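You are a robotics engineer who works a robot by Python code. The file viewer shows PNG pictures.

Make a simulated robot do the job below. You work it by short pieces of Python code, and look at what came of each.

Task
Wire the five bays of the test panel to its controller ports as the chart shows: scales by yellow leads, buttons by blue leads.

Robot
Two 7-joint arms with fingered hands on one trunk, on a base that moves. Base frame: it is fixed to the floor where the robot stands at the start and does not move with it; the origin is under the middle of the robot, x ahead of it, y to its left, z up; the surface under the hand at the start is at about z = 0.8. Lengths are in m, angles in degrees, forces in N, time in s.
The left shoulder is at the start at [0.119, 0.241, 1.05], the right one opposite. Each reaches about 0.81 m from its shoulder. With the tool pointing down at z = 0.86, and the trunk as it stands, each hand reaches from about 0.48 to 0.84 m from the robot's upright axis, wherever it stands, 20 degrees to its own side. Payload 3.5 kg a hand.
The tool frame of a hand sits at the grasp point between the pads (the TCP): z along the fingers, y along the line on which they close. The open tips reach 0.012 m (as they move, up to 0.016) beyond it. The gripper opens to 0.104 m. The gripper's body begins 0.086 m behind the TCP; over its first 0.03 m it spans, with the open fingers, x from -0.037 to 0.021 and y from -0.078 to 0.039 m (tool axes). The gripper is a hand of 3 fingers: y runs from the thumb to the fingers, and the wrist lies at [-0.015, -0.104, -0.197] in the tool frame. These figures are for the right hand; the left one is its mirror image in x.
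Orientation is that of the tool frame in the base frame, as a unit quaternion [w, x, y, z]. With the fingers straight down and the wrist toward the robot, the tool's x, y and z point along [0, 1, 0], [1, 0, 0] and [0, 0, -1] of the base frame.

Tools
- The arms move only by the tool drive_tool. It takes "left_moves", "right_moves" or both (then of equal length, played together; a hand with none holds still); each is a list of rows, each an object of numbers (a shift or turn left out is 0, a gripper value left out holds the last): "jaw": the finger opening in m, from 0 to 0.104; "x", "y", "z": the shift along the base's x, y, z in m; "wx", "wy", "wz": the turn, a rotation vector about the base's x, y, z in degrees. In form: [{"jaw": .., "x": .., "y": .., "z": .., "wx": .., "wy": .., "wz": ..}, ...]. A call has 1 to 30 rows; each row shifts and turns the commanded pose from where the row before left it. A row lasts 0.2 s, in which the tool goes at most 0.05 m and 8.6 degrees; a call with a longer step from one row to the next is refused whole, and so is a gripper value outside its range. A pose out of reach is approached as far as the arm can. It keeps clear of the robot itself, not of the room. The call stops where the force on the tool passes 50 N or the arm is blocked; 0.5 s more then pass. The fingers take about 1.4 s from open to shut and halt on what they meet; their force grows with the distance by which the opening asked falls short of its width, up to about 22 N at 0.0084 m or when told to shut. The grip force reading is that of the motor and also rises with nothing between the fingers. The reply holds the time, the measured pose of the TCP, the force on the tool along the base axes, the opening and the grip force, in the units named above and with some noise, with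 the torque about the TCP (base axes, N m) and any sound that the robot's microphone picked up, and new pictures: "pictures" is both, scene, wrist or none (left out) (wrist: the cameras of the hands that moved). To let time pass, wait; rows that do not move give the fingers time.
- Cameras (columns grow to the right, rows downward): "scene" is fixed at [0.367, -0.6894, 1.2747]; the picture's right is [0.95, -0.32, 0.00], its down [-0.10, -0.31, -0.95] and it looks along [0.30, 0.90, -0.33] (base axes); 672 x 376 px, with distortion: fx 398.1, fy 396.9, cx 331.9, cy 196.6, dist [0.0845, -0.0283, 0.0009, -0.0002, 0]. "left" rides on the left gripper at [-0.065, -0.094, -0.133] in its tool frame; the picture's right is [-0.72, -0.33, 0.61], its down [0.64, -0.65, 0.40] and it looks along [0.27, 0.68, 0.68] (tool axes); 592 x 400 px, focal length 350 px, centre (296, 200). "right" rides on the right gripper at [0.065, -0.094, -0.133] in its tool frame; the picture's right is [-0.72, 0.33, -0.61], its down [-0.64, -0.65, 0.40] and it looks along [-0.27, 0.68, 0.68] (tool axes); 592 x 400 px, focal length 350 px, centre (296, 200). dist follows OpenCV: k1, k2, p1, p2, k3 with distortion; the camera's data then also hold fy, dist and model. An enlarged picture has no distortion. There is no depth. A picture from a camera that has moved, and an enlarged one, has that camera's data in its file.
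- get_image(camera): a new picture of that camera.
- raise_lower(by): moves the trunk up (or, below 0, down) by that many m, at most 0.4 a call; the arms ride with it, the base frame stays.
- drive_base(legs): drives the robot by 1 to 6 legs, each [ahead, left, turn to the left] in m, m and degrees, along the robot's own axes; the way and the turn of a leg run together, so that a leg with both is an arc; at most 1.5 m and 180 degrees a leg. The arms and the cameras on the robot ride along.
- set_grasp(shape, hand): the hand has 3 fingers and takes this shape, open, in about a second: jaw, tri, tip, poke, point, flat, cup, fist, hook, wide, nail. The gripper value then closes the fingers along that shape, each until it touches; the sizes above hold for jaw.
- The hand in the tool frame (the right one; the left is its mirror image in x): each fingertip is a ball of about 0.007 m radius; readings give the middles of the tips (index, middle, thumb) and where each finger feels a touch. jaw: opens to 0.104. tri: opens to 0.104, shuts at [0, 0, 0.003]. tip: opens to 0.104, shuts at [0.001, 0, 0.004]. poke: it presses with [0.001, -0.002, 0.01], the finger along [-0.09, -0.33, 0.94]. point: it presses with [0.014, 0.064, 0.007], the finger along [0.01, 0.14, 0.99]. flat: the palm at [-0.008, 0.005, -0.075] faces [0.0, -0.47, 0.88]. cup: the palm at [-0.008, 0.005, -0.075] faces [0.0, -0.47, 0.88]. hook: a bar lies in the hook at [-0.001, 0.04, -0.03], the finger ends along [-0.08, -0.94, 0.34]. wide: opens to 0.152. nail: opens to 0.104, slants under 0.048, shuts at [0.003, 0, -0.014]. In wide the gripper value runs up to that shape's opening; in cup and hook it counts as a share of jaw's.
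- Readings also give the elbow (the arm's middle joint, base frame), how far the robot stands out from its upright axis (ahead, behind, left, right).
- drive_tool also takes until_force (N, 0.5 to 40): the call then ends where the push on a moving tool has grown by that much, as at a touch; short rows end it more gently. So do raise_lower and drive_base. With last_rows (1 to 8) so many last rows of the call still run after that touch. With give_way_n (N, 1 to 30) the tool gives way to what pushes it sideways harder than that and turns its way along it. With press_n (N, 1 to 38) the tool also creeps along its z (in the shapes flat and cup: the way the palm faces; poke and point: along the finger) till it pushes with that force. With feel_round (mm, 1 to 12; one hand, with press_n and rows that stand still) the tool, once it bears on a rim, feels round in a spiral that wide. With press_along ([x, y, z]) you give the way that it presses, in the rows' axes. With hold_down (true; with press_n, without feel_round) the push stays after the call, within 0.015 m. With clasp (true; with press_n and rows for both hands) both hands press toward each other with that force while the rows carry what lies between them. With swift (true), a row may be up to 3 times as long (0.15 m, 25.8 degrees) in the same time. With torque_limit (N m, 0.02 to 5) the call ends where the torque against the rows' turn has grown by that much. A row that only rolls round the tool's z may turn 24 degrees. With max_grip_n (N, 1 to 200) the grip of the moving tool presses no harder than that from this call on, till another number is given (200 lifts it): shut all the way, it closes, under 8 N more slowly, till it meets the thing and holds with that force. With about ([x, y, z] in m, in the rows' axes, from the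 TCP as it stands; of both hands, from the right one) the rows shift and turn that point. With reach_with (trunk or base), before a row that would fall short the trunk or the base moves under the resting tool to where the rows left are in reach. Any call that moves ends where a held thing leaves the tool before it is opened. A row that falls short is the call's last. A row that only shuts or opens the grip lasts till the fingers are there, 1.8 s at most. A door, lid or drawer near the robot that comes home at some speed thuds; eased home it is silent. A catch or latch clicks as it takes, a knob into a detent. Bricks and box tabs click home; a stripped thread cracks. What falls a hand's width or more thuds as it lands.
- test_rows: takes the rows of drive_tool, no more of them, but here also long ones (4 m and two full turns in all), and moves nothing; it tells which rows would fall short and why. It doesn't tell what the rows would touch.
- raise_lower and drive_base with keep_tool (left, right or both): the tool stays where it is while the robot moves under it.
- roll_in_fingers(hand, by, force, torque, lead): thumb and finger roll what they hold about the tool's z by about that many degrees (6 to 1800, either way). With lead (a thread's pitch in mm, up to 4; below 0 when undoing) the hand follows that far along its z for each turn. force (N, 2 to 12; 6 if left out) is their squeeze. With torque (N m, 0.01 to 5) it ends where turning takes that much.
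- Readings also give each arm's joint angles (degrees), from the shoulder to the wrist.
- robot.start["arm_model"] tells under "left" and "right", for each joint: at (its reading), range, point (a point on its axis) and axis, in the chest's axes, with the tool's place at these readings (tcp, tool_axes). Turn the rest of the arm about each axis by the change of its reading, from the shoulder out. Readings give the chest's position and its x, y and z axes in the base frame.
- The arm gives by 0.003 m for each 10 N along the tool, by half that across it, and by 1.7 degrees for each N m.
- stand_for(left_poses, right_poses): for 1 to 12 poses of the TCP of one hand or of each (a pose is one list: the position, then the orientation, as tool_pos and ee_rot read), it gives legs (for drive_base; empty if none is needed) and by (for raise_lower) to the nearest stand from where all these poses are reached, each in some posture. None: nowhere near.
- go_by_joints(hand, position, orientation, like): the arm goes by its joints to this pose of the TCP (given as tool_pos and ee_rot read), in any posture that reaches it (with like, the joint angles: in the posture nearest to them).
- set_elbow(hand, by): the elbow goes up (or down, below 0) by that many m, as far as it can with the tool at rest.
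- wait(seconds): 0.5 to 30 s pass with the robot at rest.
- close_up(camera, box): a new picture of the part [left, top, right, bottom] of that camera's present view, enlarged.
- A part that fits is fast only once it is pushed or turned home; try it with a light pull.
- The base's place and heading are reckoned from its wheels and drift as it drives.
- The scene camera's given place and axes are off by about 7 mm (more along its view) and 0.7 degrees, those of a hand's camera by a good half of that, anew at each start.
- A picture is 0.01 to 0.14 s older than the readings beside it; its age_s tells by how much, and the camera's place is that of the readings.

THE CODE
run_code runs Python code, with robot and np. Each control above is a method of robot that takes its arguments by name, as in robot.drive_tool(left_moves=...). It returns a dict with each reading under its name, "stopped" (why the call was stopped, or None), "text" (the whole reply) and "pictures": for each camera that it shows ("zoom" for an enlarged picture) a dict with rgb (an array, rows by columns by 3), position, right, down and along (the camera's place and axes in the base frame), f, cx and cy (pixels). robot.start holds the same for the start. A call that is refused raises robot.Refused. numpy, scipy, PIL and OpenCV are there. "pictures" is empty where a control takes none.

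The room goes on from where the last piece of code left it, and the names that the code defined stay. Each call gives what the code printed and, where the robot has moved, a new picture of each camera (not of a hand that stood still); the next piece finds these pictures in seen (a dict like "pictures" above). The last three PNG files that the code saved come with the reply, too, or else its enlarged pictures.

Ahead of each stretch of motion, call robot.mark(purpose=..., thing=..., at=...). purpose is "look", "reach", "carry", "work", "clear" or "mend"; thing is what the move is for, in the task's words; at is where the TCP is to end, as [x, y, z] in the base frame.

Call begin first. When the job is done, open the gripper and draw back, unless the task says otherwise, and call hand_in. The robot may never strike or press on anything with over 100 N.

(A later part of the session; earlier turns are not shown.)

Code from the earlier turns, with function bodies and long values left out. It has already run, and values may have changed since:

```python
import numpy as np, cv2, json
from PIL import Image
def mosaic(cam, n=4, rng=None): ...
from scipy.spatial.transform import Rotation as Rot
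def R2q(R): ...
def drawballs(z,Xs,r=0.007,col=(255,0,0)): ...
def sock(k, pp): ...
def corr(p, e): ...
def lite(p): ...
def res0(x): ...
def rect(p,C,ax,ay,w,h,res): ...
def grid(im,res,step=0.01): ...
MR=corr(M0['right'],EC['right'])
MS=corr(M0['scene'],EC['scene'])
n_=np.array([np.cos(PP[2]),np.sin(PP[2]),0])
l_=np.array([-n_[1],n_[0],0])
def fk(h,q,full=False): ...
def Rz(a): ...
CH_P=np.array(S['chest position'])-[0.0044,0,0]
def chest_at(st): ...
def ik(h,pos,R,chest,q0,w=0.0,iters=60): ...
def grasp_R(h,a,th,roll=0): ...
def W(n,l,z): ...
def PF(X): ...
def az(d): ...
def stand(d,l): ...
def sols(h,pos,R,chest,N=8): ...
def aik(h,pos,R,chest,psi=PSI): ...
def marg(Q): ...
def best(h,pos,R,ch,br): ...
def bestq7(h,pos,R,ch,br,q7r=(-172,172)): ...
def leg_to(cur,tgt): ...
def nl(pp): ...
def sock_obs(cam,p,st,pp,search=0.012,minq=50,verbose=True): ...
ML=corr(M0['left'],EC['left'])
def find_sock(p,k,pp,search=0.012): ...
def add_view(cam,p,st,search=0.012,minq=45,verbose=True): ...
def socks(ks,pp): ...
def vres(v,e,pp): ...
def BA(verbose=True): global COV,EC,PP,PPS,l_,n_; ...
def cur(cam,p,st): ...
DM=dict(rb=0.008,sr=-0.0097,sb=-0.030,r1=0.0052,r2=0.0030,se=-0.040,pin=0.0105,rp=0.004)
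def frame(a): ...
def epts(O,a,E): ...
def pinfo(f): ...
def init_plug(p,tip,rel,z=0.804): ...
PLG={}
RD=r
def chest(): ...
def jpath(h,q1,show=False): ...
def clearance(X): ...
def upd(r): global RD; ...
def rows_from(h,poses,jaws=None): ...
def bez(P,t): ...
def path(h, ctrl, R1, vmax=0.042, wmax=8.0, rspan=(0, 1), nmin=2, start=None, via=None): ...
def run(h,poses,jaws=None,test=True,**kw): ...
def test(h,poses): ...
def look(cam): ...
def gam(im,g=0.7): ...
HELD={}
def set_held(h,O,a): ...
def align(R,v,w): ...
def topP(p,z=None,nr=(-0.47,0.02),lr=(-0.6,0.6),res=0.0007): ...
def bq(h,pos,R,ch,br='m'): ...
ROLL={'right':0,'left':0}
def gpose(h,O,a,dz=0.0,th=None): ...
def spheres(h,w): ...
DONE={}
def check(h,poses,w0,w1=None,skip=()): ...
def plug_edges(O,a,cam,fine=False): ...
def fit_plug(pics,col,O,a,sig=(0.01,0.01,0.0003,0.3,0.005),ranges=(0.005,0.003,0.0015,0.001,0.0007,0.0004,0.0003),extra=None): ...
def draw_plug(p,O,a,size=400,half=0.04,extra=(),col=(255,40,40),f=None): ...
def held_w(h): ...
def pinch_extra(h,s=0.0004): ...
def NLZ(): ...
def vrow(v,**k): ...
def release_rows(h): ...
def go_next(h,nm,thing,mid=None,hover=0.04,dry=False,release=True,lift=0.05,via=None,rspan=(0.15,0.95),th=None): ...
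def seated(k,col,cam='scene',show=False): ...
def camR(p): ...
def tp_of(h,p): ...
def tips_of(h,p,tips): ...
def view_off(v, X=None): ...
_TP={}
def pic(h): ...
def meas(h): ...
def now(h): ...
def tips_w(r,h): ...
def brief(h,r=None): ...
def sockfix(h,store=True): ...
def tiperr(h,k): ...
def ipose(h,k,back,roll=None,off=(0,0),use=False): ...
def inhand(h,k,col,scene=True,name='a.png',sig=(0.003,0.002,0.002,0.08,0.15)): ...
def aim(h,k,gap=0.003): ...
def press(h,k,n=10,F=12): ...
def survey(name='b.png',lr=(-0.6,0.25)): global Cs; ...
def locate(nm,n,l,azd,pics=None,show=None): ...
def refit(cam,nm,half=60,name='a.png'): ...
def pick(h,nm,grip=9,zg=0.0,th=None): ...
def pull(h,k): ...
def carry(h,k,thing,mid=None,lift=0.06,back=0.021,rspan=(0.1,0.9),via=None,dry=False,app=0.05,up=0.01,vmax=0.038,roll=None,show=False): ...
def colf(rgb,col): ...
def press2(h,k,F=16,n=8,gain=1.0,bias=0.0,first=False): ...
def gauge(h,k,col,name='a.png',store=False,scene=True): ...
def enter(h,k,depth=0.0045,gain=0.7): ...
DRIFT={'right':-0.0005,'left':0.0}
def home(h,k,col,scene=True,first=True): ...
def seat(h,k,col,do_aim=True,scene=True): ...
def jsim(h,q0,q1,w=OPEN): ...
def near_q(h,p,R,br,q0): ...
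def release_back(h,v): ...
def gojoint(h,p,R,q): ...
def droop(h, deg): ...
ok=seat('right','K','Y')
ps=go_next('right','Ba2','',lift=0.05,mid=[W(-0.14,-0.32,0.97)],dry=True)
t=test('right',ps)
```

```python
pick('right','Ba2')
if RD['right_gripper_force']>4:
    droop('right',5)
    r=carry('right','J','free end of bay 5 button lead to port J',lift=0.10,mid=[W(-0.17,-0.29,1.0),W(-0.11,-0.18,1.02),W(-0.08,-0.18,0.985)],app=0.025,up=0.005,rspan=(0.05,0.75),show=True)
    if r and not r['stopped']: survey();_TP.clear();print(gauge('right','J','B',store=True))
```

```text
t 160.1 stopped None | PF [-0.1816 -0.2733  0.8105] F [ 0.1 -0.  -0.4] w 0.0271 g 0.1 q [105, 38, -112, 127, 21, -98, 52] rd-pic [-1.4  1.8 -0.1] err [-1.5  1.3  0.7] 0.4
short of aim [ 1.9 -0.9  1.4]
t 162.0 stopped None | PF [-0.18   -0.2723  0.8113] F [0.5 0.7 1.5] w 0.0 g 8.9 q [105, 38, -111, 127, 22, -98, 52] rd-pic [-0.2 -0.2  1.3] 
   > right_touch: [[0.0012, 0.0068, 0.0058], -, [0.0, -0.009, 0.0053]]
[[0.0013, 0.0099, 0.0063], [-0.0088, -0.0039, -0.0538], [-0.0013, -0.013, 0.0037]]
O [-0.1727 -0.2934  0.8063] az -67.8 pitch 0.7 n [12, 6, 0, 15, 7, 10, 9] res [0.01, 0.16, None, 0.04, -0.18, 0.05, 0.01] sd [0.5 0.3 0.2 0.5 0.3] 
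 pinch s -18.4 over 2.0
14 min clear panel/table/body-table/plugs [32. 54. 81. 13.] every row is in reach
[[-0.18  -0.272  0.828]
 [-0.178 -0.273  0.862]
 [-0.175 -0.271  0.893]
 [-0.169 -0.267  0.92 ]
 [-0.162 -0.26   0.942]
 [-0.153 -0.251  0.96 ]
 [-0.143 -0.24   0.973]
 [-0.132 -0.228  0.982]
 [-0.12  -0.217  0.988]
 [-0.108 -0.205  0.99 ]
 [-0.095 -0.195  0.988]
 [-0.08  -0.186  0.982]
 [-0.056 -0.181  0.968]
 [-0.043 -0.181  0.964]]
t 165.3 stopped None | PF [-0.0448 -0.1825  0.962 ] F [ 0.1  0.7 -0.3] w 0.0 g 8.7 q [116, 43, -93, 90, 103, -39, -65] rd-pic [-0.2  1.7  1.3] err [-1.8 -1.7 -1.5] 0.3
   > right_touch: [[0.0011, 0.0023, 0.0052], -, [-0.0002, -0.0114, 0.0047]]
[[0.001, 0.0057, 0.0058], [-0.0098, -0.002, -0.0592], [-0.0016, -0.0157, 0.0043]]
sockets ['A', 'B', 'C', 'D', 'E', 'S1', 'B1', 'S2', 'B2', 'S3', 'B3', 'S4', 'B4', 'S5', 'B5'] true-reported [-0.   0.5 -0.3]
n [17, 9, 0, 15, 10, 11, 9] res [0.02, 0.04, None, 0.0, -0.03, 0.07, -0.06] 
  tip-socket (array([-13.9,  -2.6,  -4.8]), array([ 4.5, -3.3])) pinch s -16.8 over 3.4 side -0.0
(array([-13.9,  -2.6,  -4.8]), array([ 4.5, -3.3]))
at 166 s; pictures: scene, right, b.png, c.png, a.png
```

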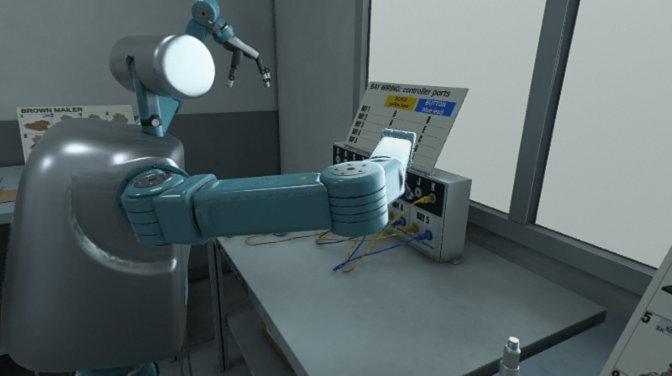

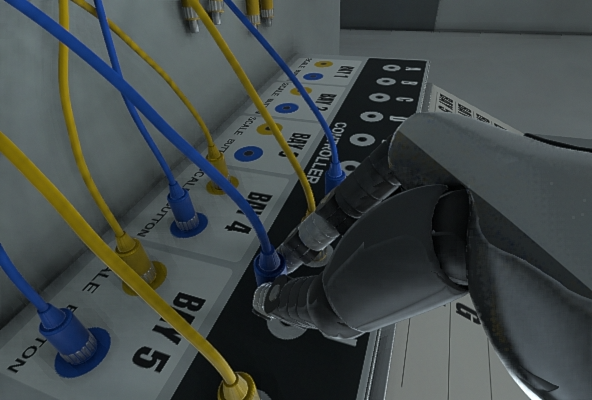

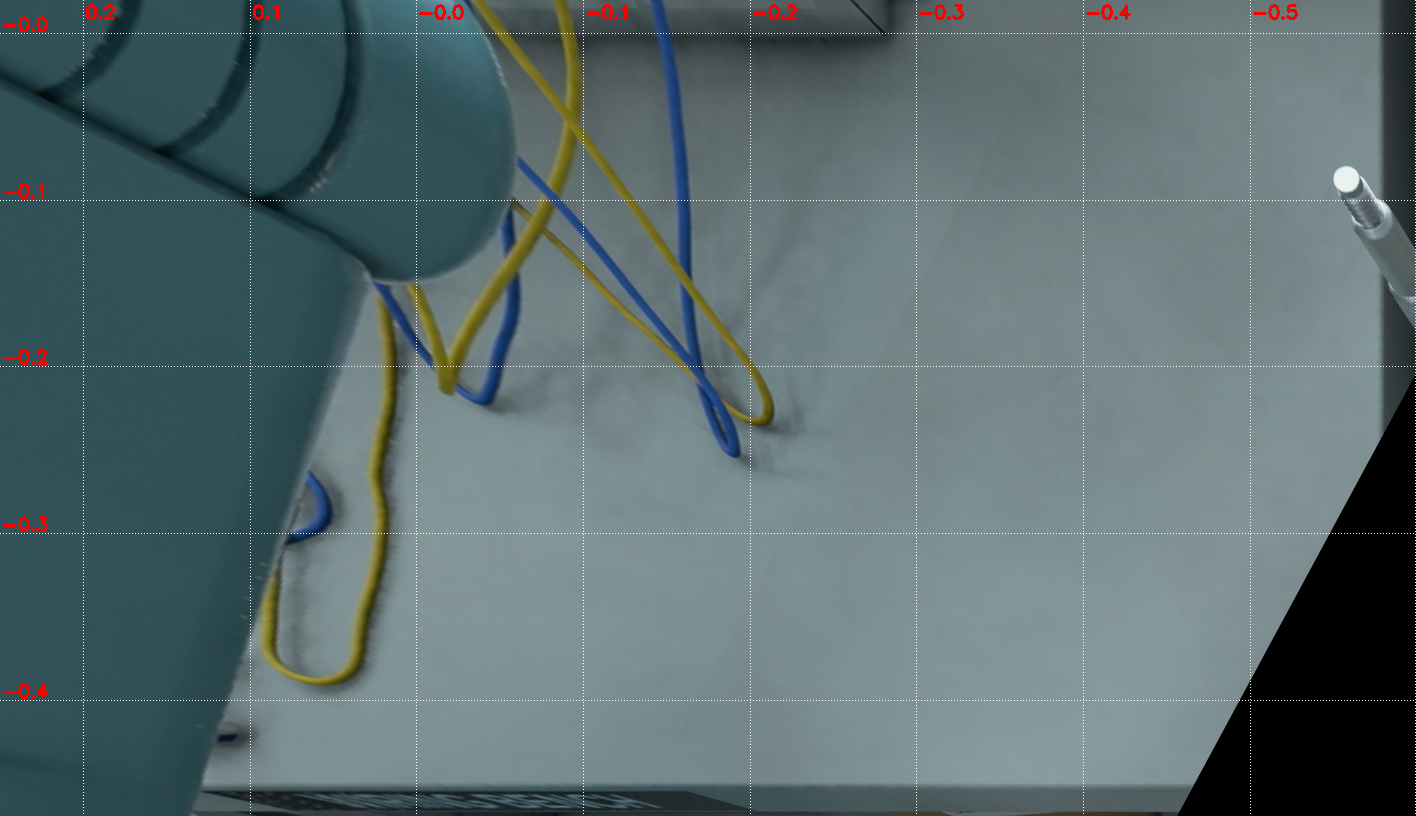

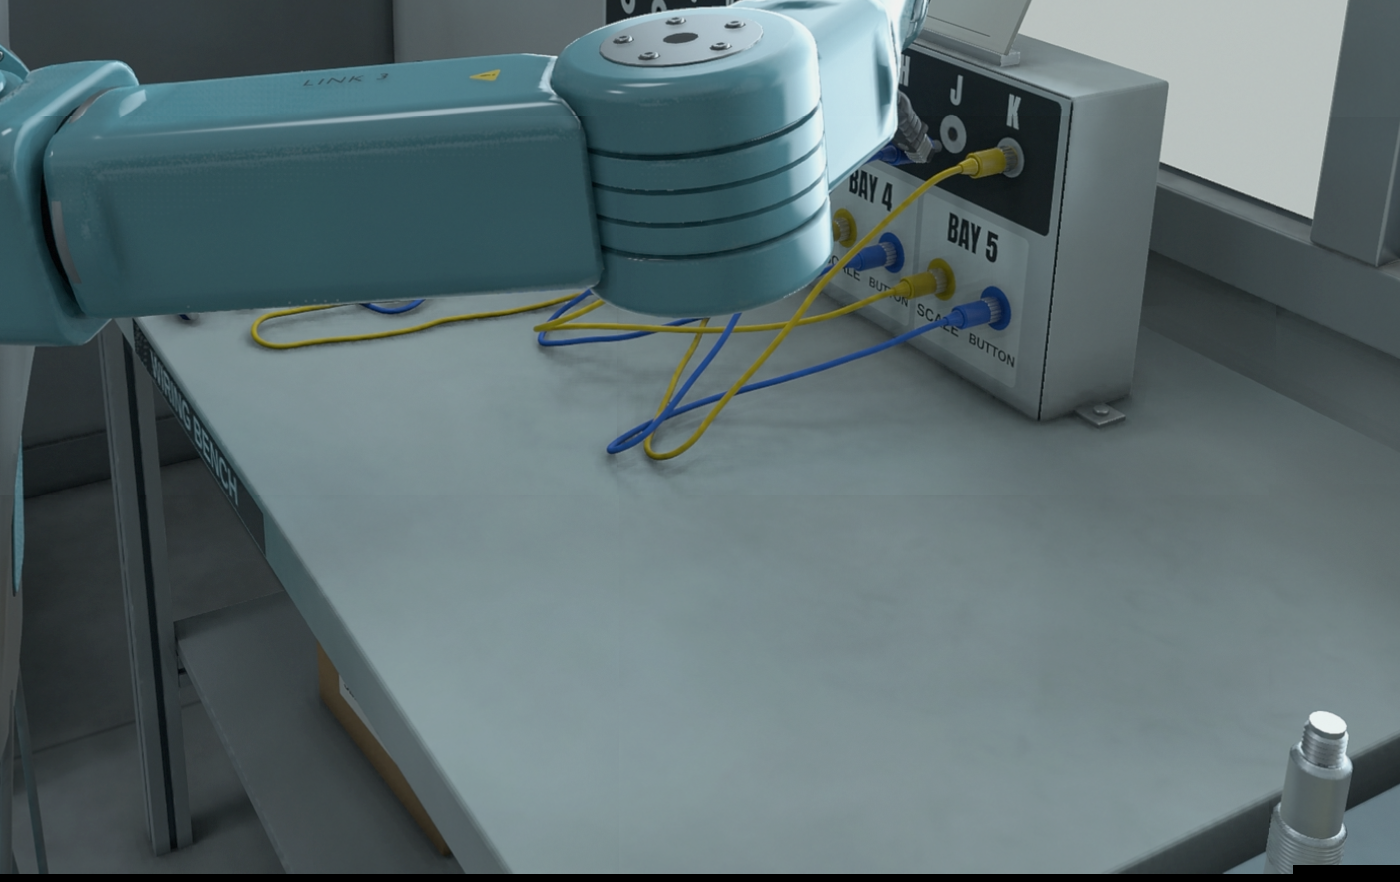

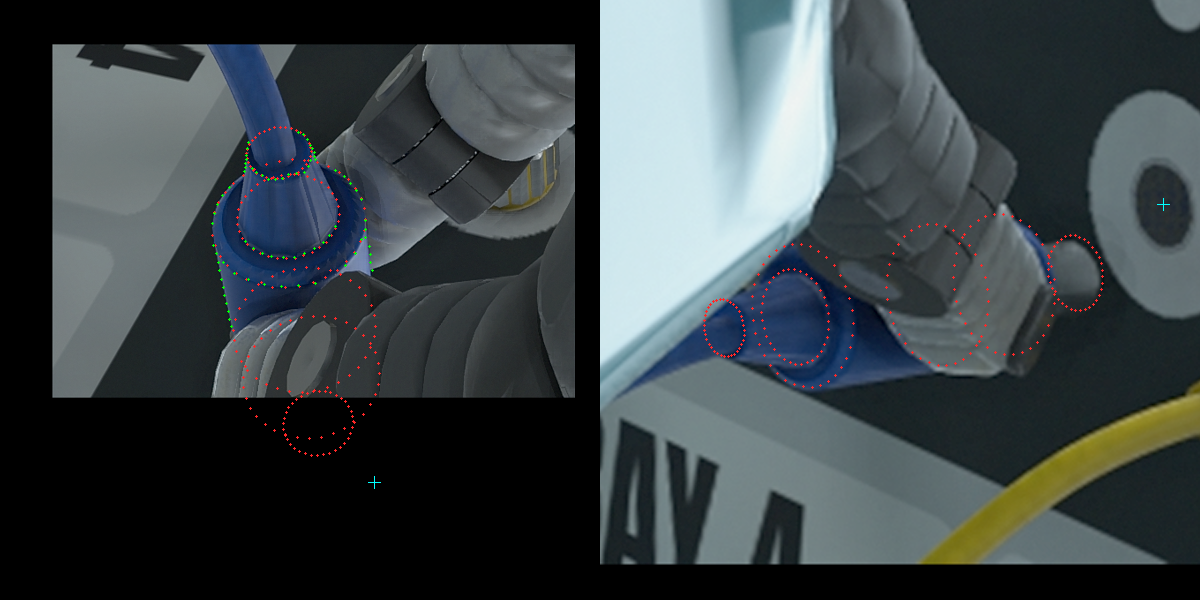

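```python
import inspect
print(DONE)
_TP.clear(); print(gauge('right','J','B',store=True))
```

```text
{'B5': 'Ba1', 'B4': 'Bb1', 'S4': 'Y2a', 'S5': 'Y1a', 'G': 'Bb2', 'H': 'Y1b', 'K': 'Y2b'}
sockets ['A', 'B', 'C', 'D', 'E', 'S1', 'B1', 'S2', 'B2', 'S3', 'B3', 'S4', 'B4', 'S5', 'B5'] true-reported [-0.   0.6 -0.3]
n [19, 9, 0, 12, 10, 10, 9] res [-0.0, 0.03, None, 0.02, -0.01, 0.08, -0.02] 
  tip-socket (array([-14.1,  -2.6,  -4.8]), array([ 4.7, -3.4])) pinch s -16.6 over 3.4 side -0.1
(array([-14.1,  -2.6,  -4.8]), array([ 4.7, -3.4]))
at 166 s; pictures: a.png
```

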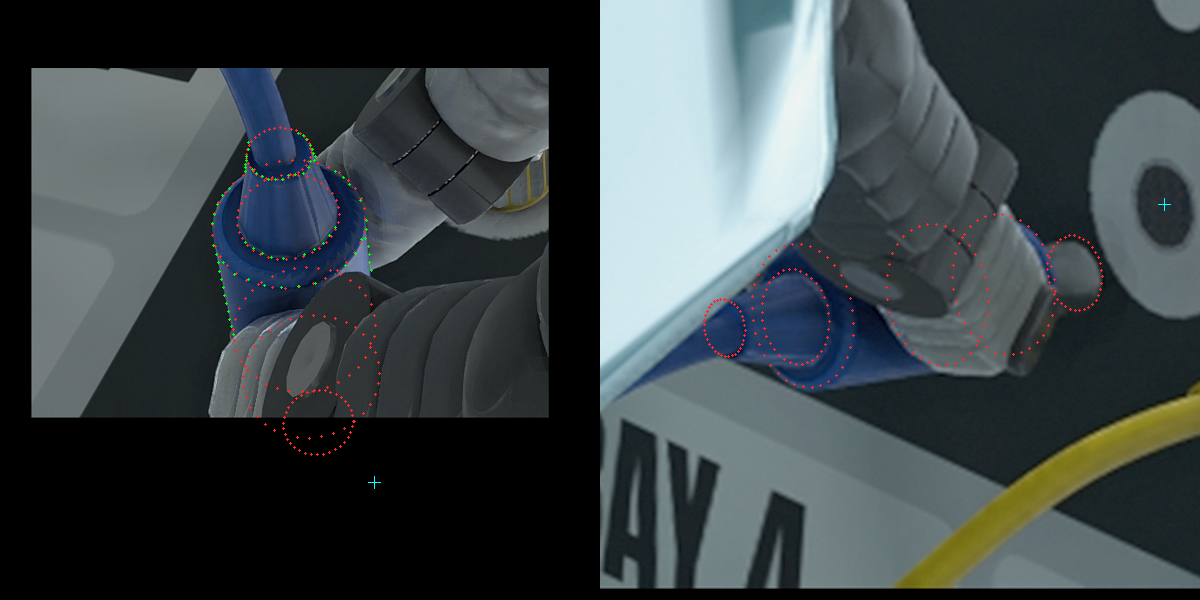

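```python
ok=seat('right','J','B');print(ok)
if ok: DONE['J']='Ba2'
```

```text
t 167.5 stopped None | PF [-0.0333 -0.1764  0.9658] F [ 0.2 -0.3 -0.1] w 0.0 g 9.1 q [118, 42, -96, 92, 91, -34, -52] rd-pic [-1.2  1.5  0.9] err [0.6 1.  0.9] 0.3
   > right_touch: [[0.002, 0.003, 0.006], -, [0.0009, -0.0106, 0.005]]
sockets ['A', 'B', 'C', 'D', 'E', 'F', 'S1', 'B1', 'S2', 'B2', 'S3', 'B3', 'S4', 'B4', 'S5', 'B5'] true-reported [-0.  -0.6  0.1]
n [17, 10, 0, 15, 10, 11, 7] res [-0.0, -0.01, None, 0.01, -0.01, 0.03, -0.03] 
  tip-socket (array([-1.5,  0.5,  0.6]), array([-0.2, -0.2])) pinch s -18.5 over 4.7 side -0.6
t 169.6 stopped stopped in row 5 (right hand): the force on the tool changed by as much as was asked; the commanded pose now lies on the row's line, as far along as the tool got | PF [-0.0291 -0.1776  0.9647] F [-1.2 -0.5 -0.7] w 0.0 g 8.7 q [117, 41, -96, 90, 92, -34, -54] rd-pic [0.1 0.1 1.5] 
   > right_touch: [[0.0021, 0.0032, 0.0047], -, [0.0007, -0.0108, 0.0043]]
(array([ 2.6, -0.8, -0.5]), array([-0.3, -0.3]))
sockets ['A', 'B', 'C', 'D', 'E', 'F', 'G', 'S1', 'B1', 'S2', 'B2', 'S3', 'B3', 'S4', 'B4', 'S5', 'B5'] true-reported [1.  0.  0.1]
n [15, 10, 0, 15, 11, 11, 8] res [-0.0, -0.02, None, 0.01, 0.02, 0.02, -0.04] 
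  tip-socket (array([ 3.7, -0.3,  0.2]), array([-0.7,  0.9])) pinch s -18.6 over 4.6 side -0.5
t 171.6 stopped None | PF [-0.0244 -0.1786  0.9657] F [-14.8  -1.1   0.9] w 0.0 g 19.7 q [116, 40, -95, 88, 94, -35, -56] rd-pic [-1.1  1.4  2.2] 
   > right_touch: [[0.0017, 0.0036, 0.0064], -, [0.0024, -0.0087, 0.0054]]
[[0.0006, 0.0072, 0.0047], [-0.0098, -0.002, -0.0592], [0.0013, -0.0139, 0.003]]
sockets ['A', 'B', 'C', 'D', 'E', 'F', 'G', 'S1', 'B1', 'S2', 'B2', 'S3', 'B3', 'B4', 'S5', 'B5'] true-reported [0.1 1.4 0.5]
n [14, 10, 0, 15, 11, 11, 9] res [0.0, 0.01, None, 0.01, 0.04, 0.03, -0.03] 
  tip-socket (array([ 4.8, -1. ,  0.6]), array([-5.8, -0. ])) pinch s -16.6 over 4.2 side 0.3
t 173.5 stopped None | PF [-0.0196 -0.1789  0.9651] F [-15.9  -0.9   1. ] w 0.0 g 19.5 q [116, 40, -94, 86, 95, -35, -58] rd-pic [-0.6  0.7  1.6] 
   > right_touch: [[0.0018, 0.0045, 0.0061], -, [0.0, -0.0082, 0.0052]]
   > heard: snap
[[0.0006, 0.0072, 0.0047], [-0.0098, -0.002, -0.0592], [-0.0015, -0.0123, 0.004]]
sockets ['A', 'B', 'C', 'D', 'E', 'F', 'G', 'S1', 'B1', 'S2', 'B2', 'S3', 'B3', 'S4', 'B4', 'S5', 'B5'] true-reported [-0.1 -0.2  0.7]
n [15, 10, 0, 15, 9, 11, 10] res [0.0, -0.0, None, 0.01, 0.02, 0.03, -0.03] 
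  tip-socket (array([10. , -0.6,  0.3]), array([-1.5, -0.5])) pinch s -15.9 over 4.6 side -0.2
t 174.9 stopped None | PF [-0.022  -0.1805  0.9637] F [ 4.7  0.6 -0.4] w 0.0 g 20.2 q [116, 41, -95, 89, 93, -35, -56] rd-pic [-2.   0.6  0.8] 
   > right_touch: [[0.0013, 0.0051, 0.0064], -, [-0.0031, -0.0081, 0.0059]]
pull moved [-3.9 -1.6 -2.2] [[0.0006, 0.0072, 0.0047], [-0.0098, -0.002, -0.0592], [-0.0047, -0.0113, 0.0035]]
True
at 175 s; pictures: scene, right, b.png, c.png, a.png
```

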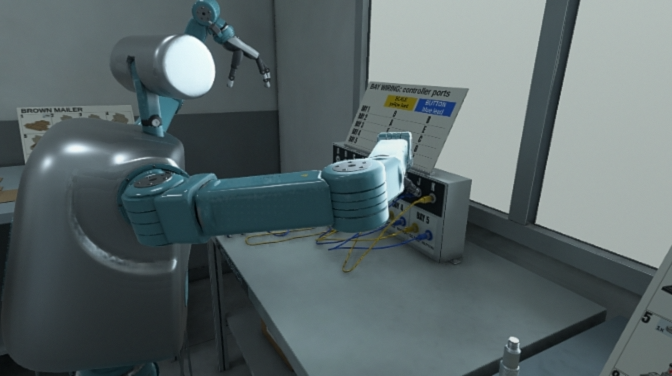

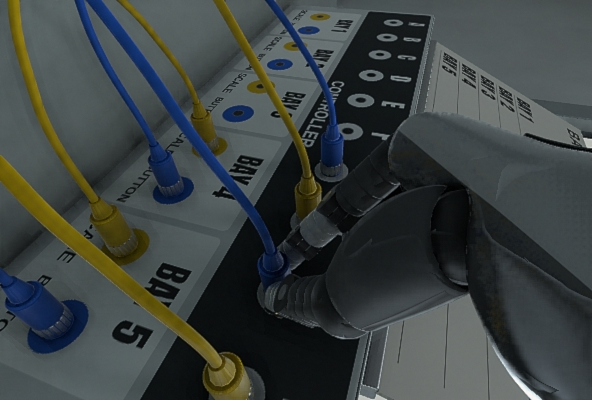

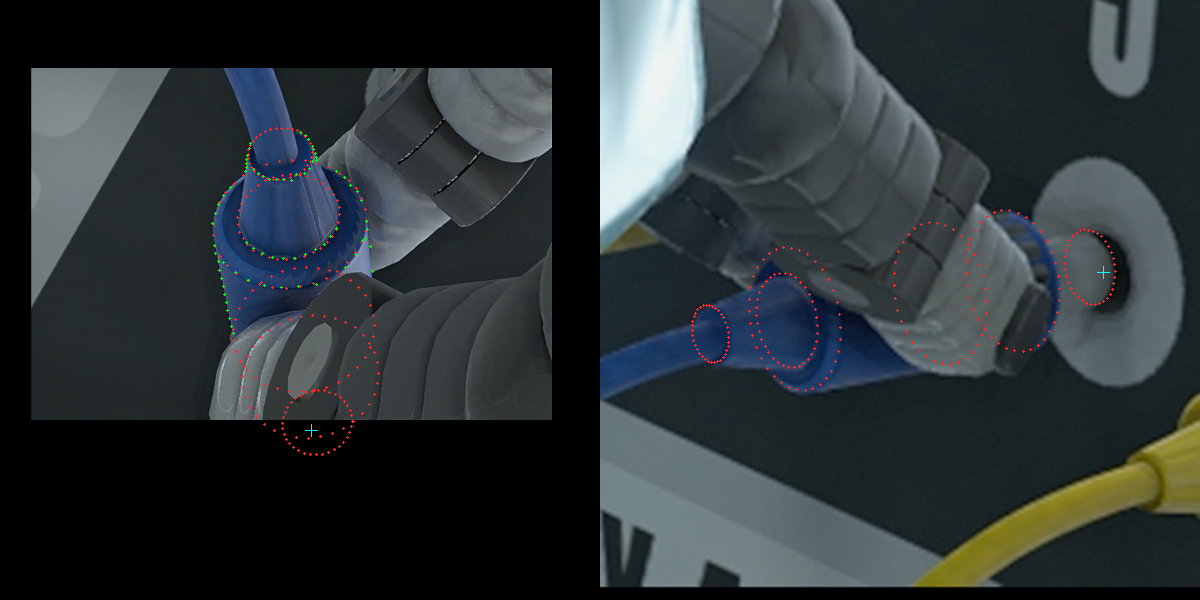

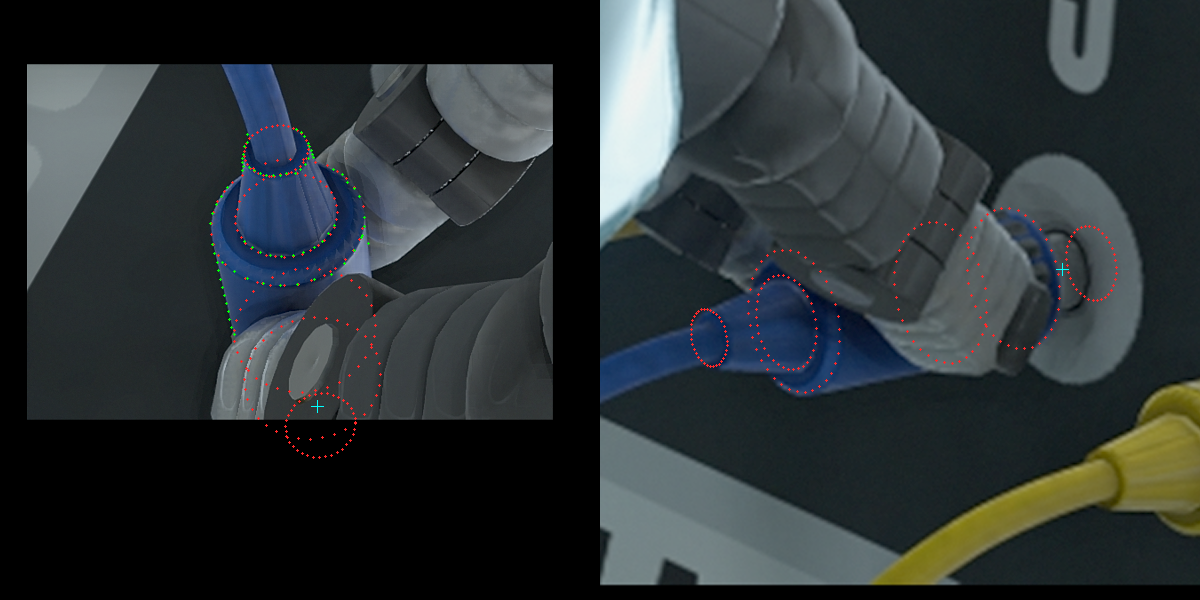

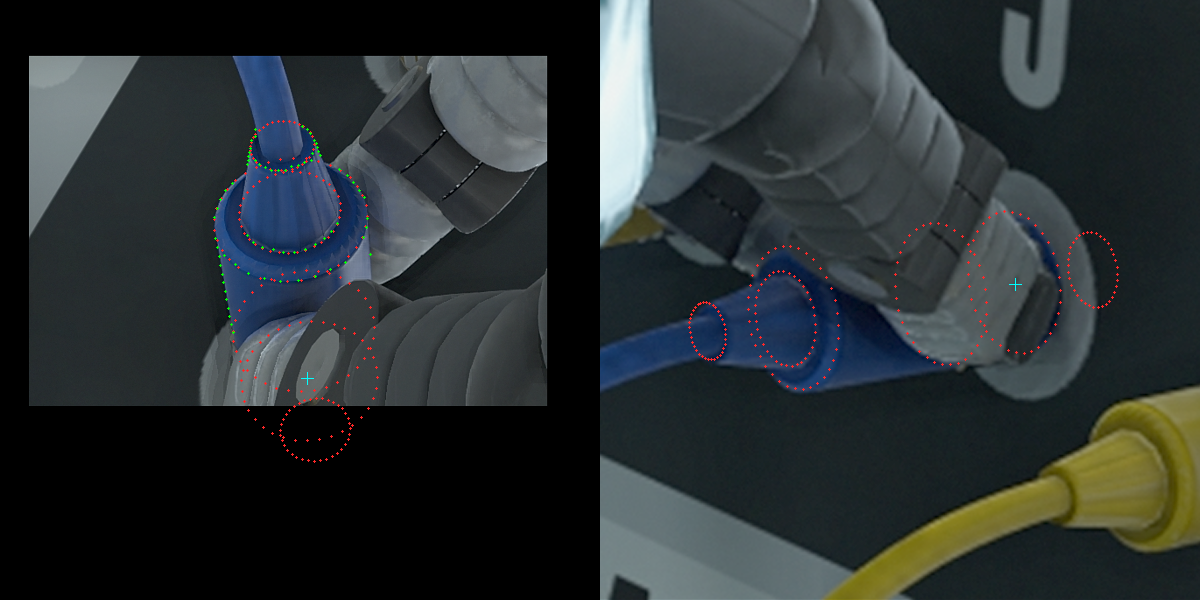

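```python
pl=look('left')[0];print(PF(pl['position']),pl['along']@NLZ())
Ml=mosaic('left',3);Image.fromarray(gam(Ml['rgb'],0.8)).save('a.png');print(Ml['rgb'].shape)
Cs=cur('scene',mosaic('scene',5),0)
Image.fromarray(topP(Cs,lr=(-0.15,0.6),res=0.0006)).save('b.png')
Mr=mosaic('right',3);Image.fromarray(gam(Mr['rgb'],0.8)).save('c.png')
print(PF(RD['left_tool_pos']),RD['left_joint angles'])
```

```text
[-0.3655  0.2646  1.339 ] [ 0.6876  0.2605 -0.6777]
(1202, 1779, 3)
[-0.2713  0.327   1.2073] [146.9, 61.7, -68.5, 91.4, 92.8, -115.0, 30.7]
at 175 s; pictures: a.png, b.png, c.png
```

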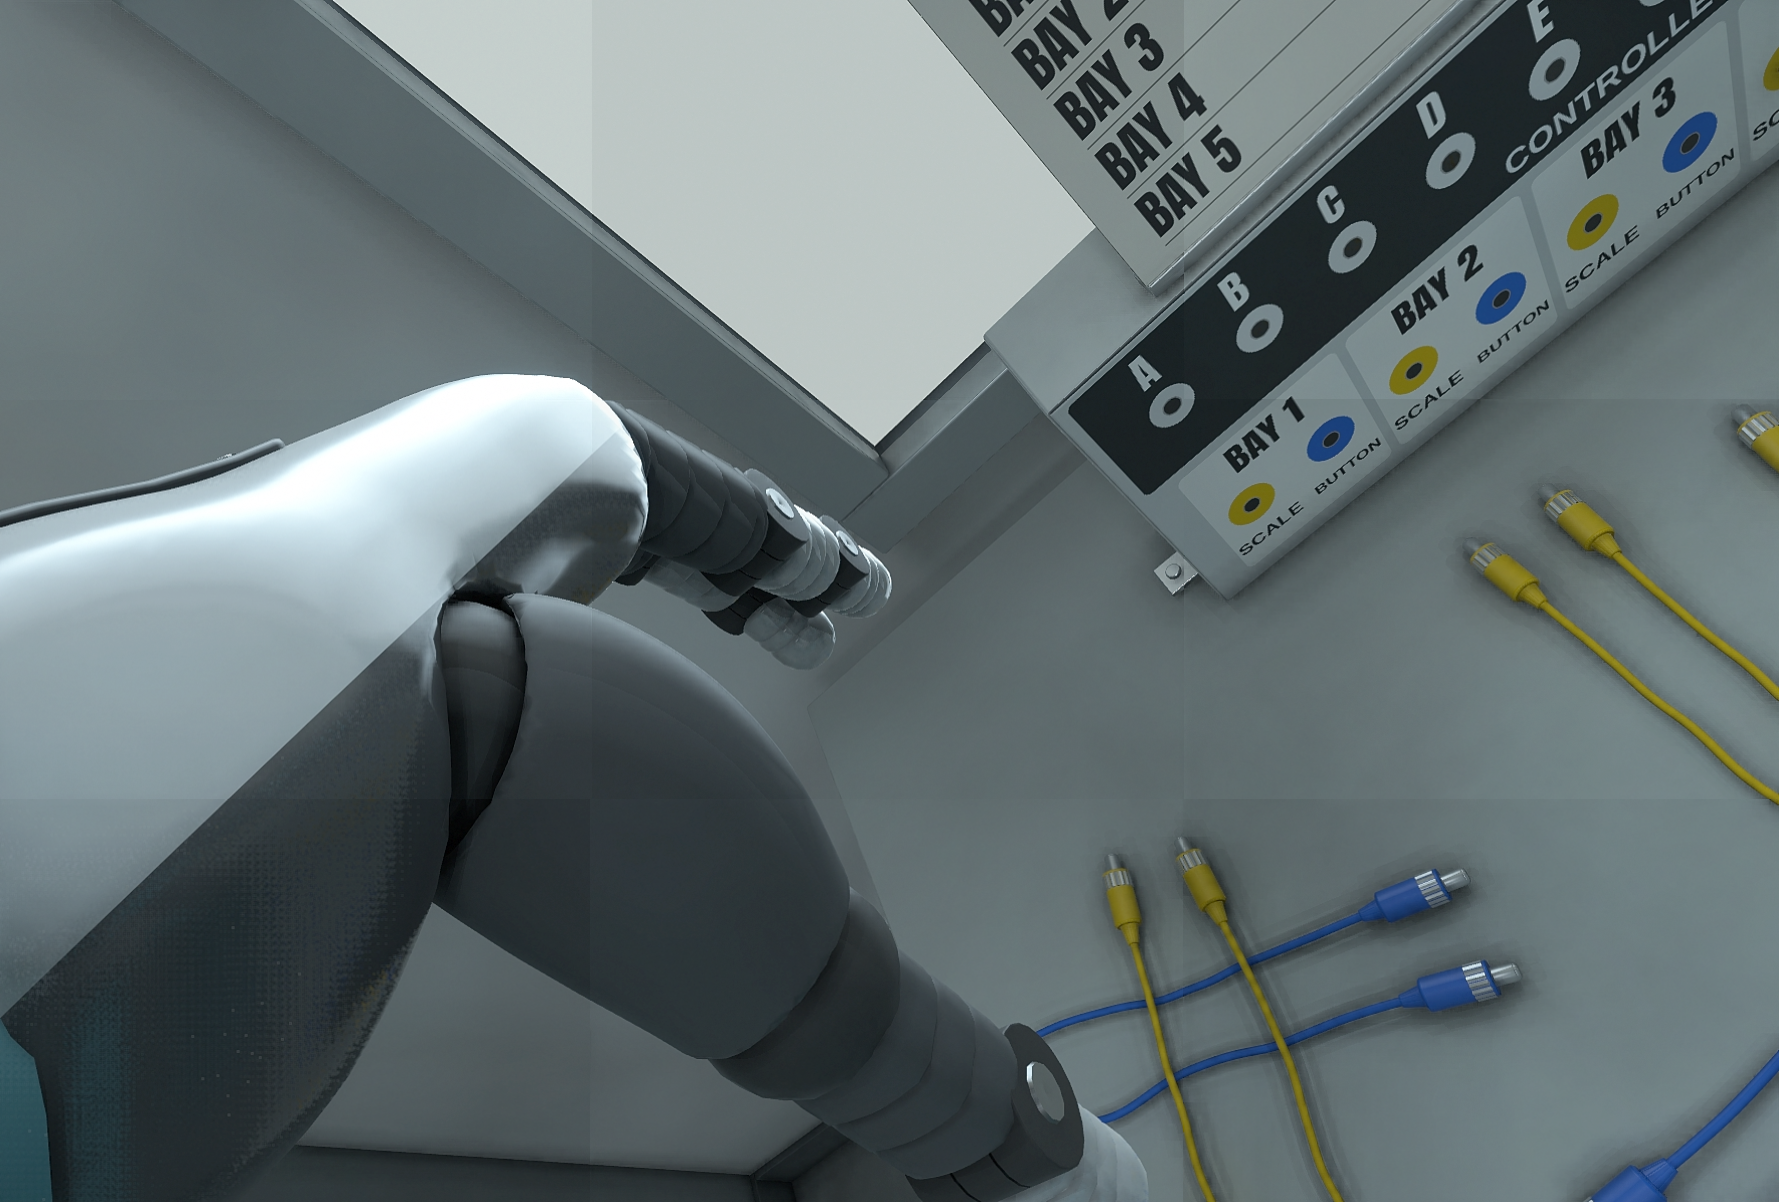

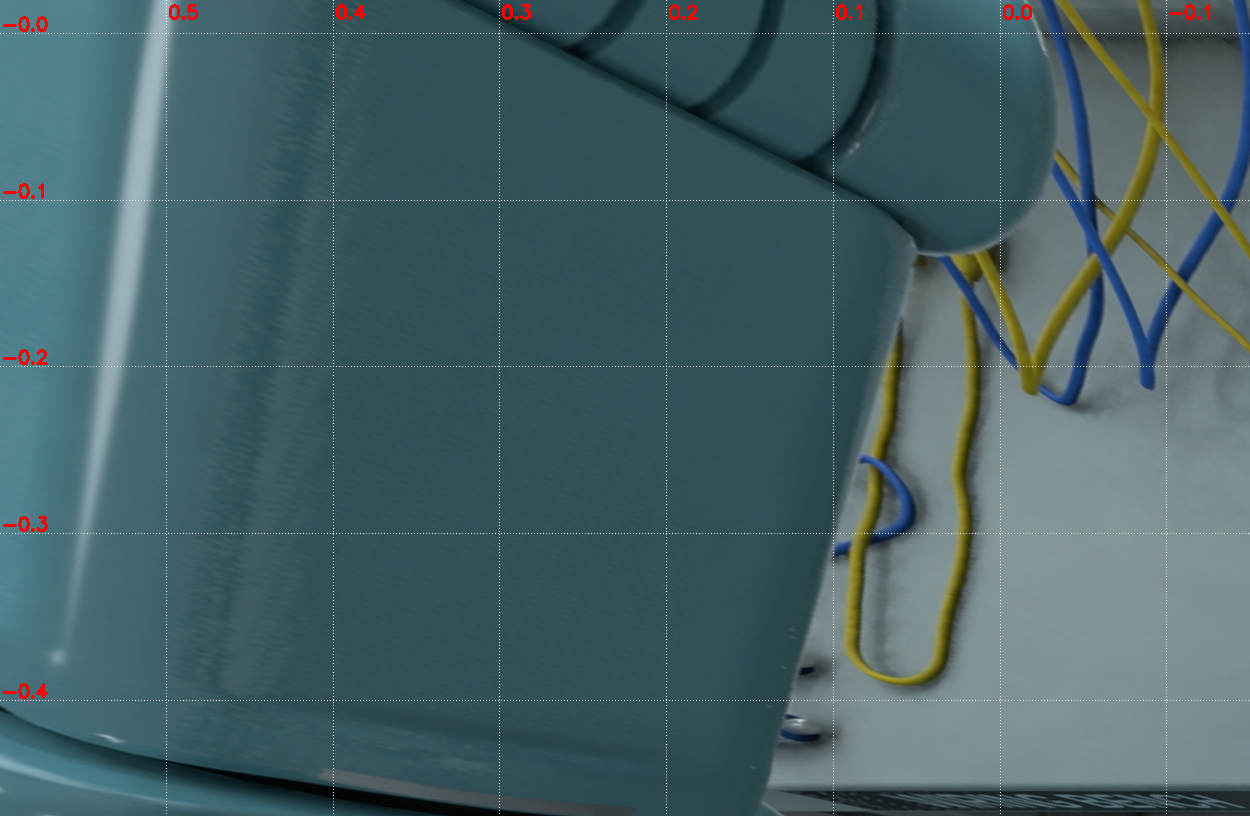

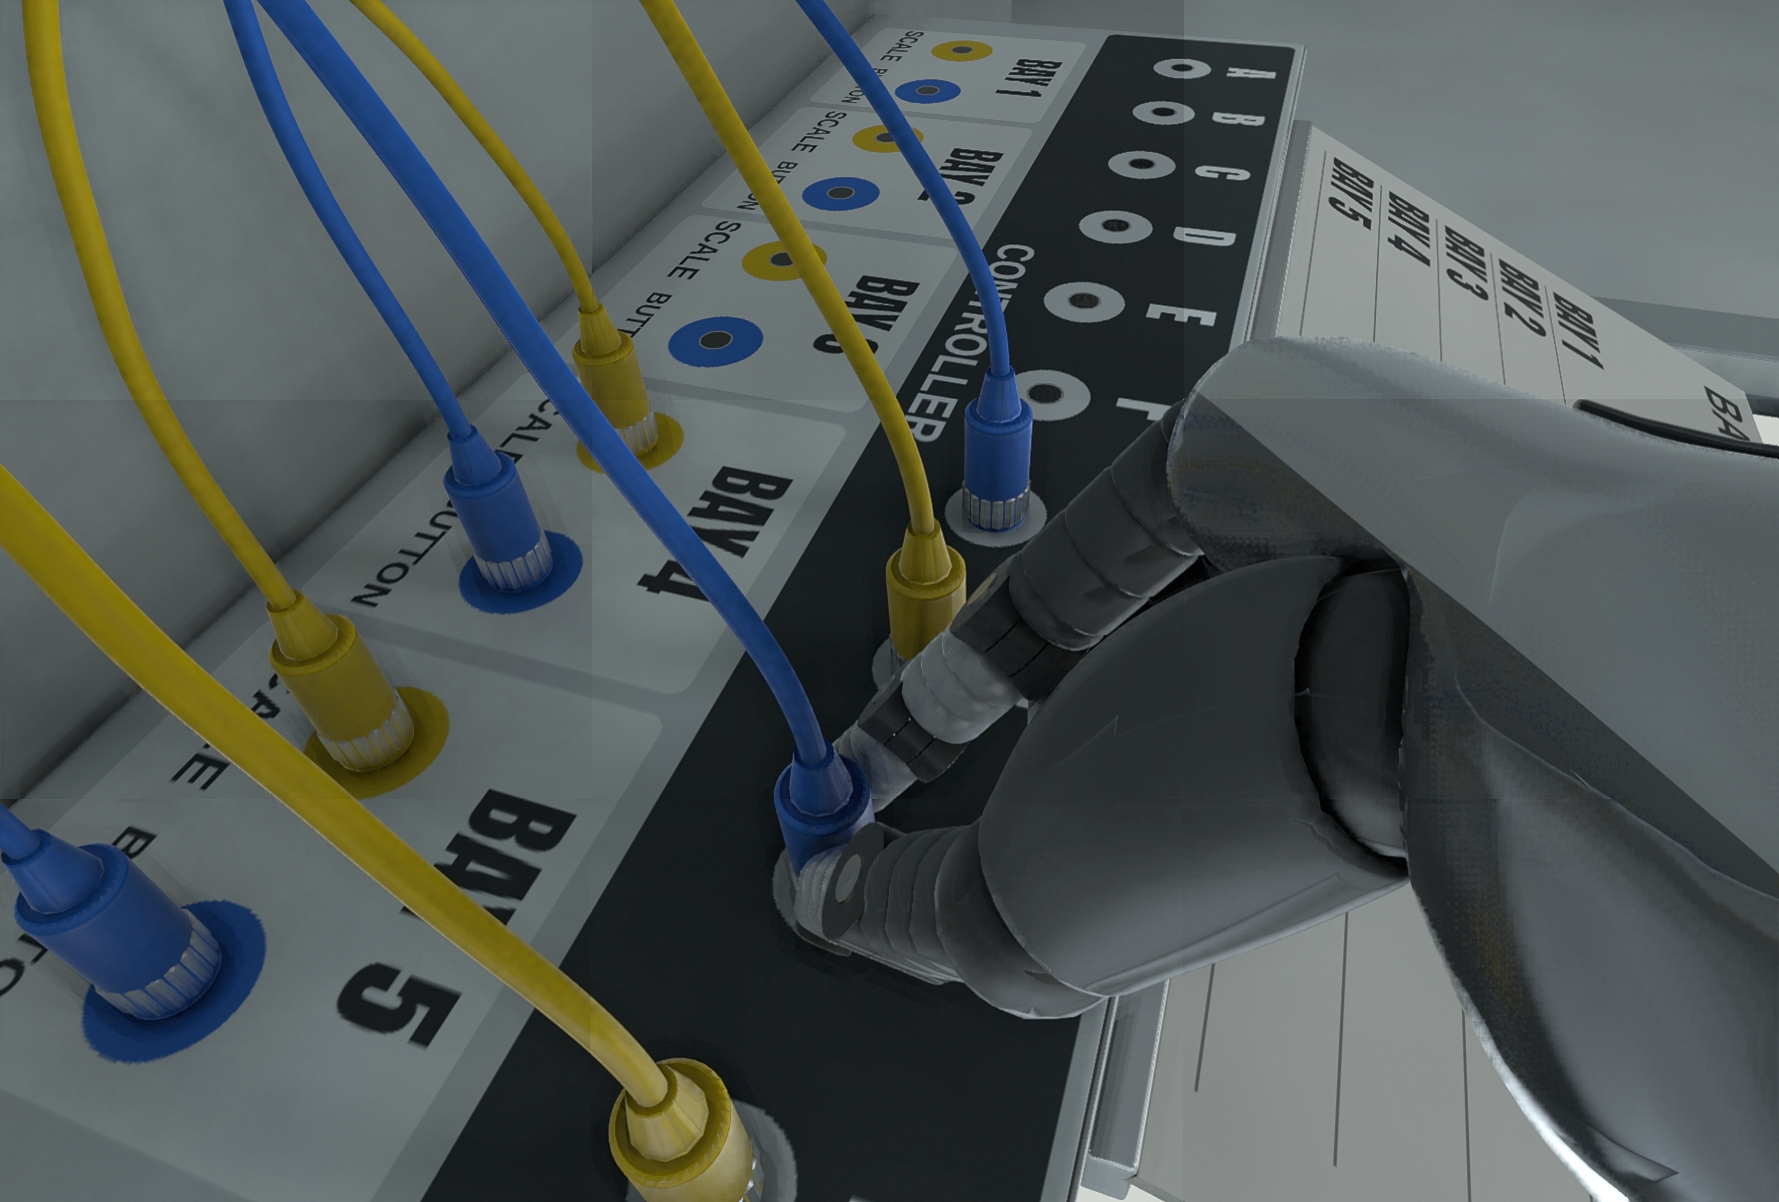

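```python
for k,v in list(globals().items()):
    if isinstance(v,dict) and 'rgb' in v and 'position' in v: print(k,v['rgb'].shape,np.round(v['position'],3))
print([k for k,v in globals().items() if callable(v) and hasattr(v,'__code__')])
print({k:(PF(v['O']).round(3),np.degrees(np.arctan2(v['a']@l_,v['a']@n_)).round()) for k,v in PLG.items()})
print(ROLL,DRIFT,DM,CH_P)
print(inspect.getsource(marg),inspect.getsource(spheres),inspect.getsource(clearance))
```

```text
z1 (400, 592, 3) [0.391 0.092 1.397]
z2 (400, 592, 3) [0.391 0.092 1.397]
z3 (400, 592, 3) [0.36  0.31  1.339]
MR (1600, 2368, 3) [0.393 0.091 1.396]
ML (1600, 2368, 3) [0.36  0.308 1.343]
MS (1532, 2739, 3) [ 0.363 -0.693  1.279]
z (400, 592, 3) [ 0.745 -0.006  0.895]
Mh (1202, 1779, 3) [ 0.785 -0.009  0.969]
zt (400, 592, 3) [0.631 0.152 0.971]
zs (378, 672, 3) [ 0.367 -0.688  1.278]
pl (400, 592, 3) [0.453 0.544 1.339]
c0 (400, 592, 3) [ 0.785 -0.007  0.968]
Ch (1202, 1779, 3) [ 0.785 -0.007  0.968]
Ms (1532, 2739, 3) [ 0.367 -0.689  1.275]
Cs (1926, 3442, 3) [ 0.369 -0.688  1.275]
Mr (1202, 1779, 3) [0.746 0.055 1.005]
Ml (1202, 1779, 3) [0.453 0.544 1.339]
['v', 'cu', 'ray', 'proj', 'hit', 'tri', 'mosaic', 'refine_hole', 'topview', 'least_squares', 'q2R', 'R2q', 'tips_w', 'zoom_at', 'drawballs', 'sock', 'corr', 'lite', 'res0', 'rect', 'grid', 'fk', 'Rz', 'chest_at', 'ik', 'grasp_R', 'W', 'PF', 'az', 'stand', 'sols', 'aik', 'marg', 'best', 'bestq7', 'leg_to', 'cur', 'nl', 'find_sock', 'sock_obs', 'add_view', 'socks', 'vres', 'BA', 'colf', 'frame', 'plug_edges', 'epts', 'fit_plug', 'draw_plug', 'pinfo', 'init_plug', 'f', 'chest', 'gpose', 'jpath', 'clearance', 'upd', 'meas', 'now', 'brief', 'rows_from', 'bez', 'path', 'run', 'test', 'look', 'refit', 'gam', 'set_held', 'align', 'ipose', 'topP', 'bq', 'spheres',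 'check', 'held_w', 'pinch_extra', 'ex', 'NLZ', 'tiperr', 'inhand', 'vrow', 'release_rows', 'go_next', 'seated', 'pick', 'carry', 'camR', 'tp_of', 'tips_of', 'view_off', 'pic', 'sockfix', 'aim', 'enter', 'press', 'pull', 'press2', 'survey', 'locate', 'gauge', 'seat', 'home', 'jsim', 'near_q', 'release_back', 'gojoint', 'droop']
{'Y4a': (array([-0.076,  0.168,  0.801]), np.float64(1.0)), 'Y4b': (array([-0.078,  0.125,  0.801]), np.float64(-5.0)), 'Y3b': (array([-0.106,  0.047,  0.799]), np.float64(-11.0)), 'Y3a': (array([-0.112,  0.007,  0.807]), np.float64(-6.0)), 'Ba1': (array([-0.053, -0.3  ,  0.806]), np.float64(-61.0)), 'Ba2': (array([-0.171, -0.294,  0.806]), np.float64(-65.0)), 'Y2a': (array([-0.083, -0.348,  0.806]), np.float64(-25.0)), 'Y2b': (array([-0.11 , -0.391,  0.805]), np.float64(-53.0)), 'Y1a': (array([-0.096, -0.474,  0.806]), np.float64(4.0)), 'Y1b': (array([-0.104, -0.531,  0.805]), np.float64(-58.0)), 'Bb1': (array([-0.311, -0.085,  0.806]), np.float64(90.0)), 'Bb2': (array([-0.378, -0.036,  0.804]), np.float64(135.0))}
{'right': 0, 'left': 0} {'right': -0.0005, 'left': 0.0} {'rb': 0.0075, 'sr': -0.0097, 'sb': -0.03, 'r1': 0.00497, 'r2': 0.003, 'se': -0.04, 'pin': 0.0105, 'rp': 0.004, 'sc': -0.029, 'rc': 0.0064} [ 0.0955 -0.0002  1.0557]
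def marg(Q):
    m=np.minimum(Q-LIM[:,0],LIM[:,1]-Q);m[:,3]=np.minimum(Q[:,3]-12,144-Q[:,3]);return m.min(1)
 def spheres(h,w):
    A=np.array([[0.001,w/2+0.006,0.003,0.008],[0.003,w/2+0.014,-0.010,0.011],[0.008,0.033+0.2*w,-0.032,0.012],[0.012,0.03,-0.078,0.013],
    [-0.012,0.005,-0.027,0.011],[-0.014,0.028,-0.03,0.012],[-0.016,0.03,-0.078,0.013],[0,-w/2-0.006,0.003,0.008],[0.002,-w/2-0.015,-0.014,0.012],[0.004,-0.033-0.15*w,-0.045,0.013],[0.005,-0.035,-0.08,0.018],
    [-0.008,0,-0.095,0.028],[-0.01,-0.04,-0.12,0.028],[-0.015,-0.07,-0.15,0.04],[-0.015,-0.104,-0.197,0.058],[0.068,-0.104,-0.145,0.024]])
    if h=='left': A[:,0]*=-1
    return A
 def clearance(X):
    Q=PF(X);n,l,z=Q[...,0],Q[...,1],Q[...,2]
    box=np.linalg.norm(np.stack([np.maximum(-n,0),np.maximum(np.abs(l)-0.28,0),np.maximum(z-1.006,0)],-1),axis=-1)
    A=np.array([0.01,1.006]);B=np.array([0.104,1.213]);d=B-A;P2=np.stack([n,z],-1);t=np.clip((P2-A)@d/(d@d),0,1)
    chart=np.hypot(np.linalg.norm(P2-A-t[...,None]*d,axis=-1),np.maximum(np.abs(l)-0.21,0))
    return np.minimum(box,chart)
at 175 s; pictures: none, as the robot has not moved
```

```python
a=topP(cur('scene',MS,0),lr=(-0.1,0.62),res=0.0006);Image.fromarray(a).save('a.png')
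b=topP(cur('left',ML,0),lr=(-0.1,0.62),res=0.0006);Image.fromarray(b).save('b.png')
c=topP(cur('right',MR,0),lr=(-0.1,0.62),res=0.0006);Image.fromarray(c).save('c.png')
```

```text
at 175 s; pictures: a.png, b.png, c.png
```

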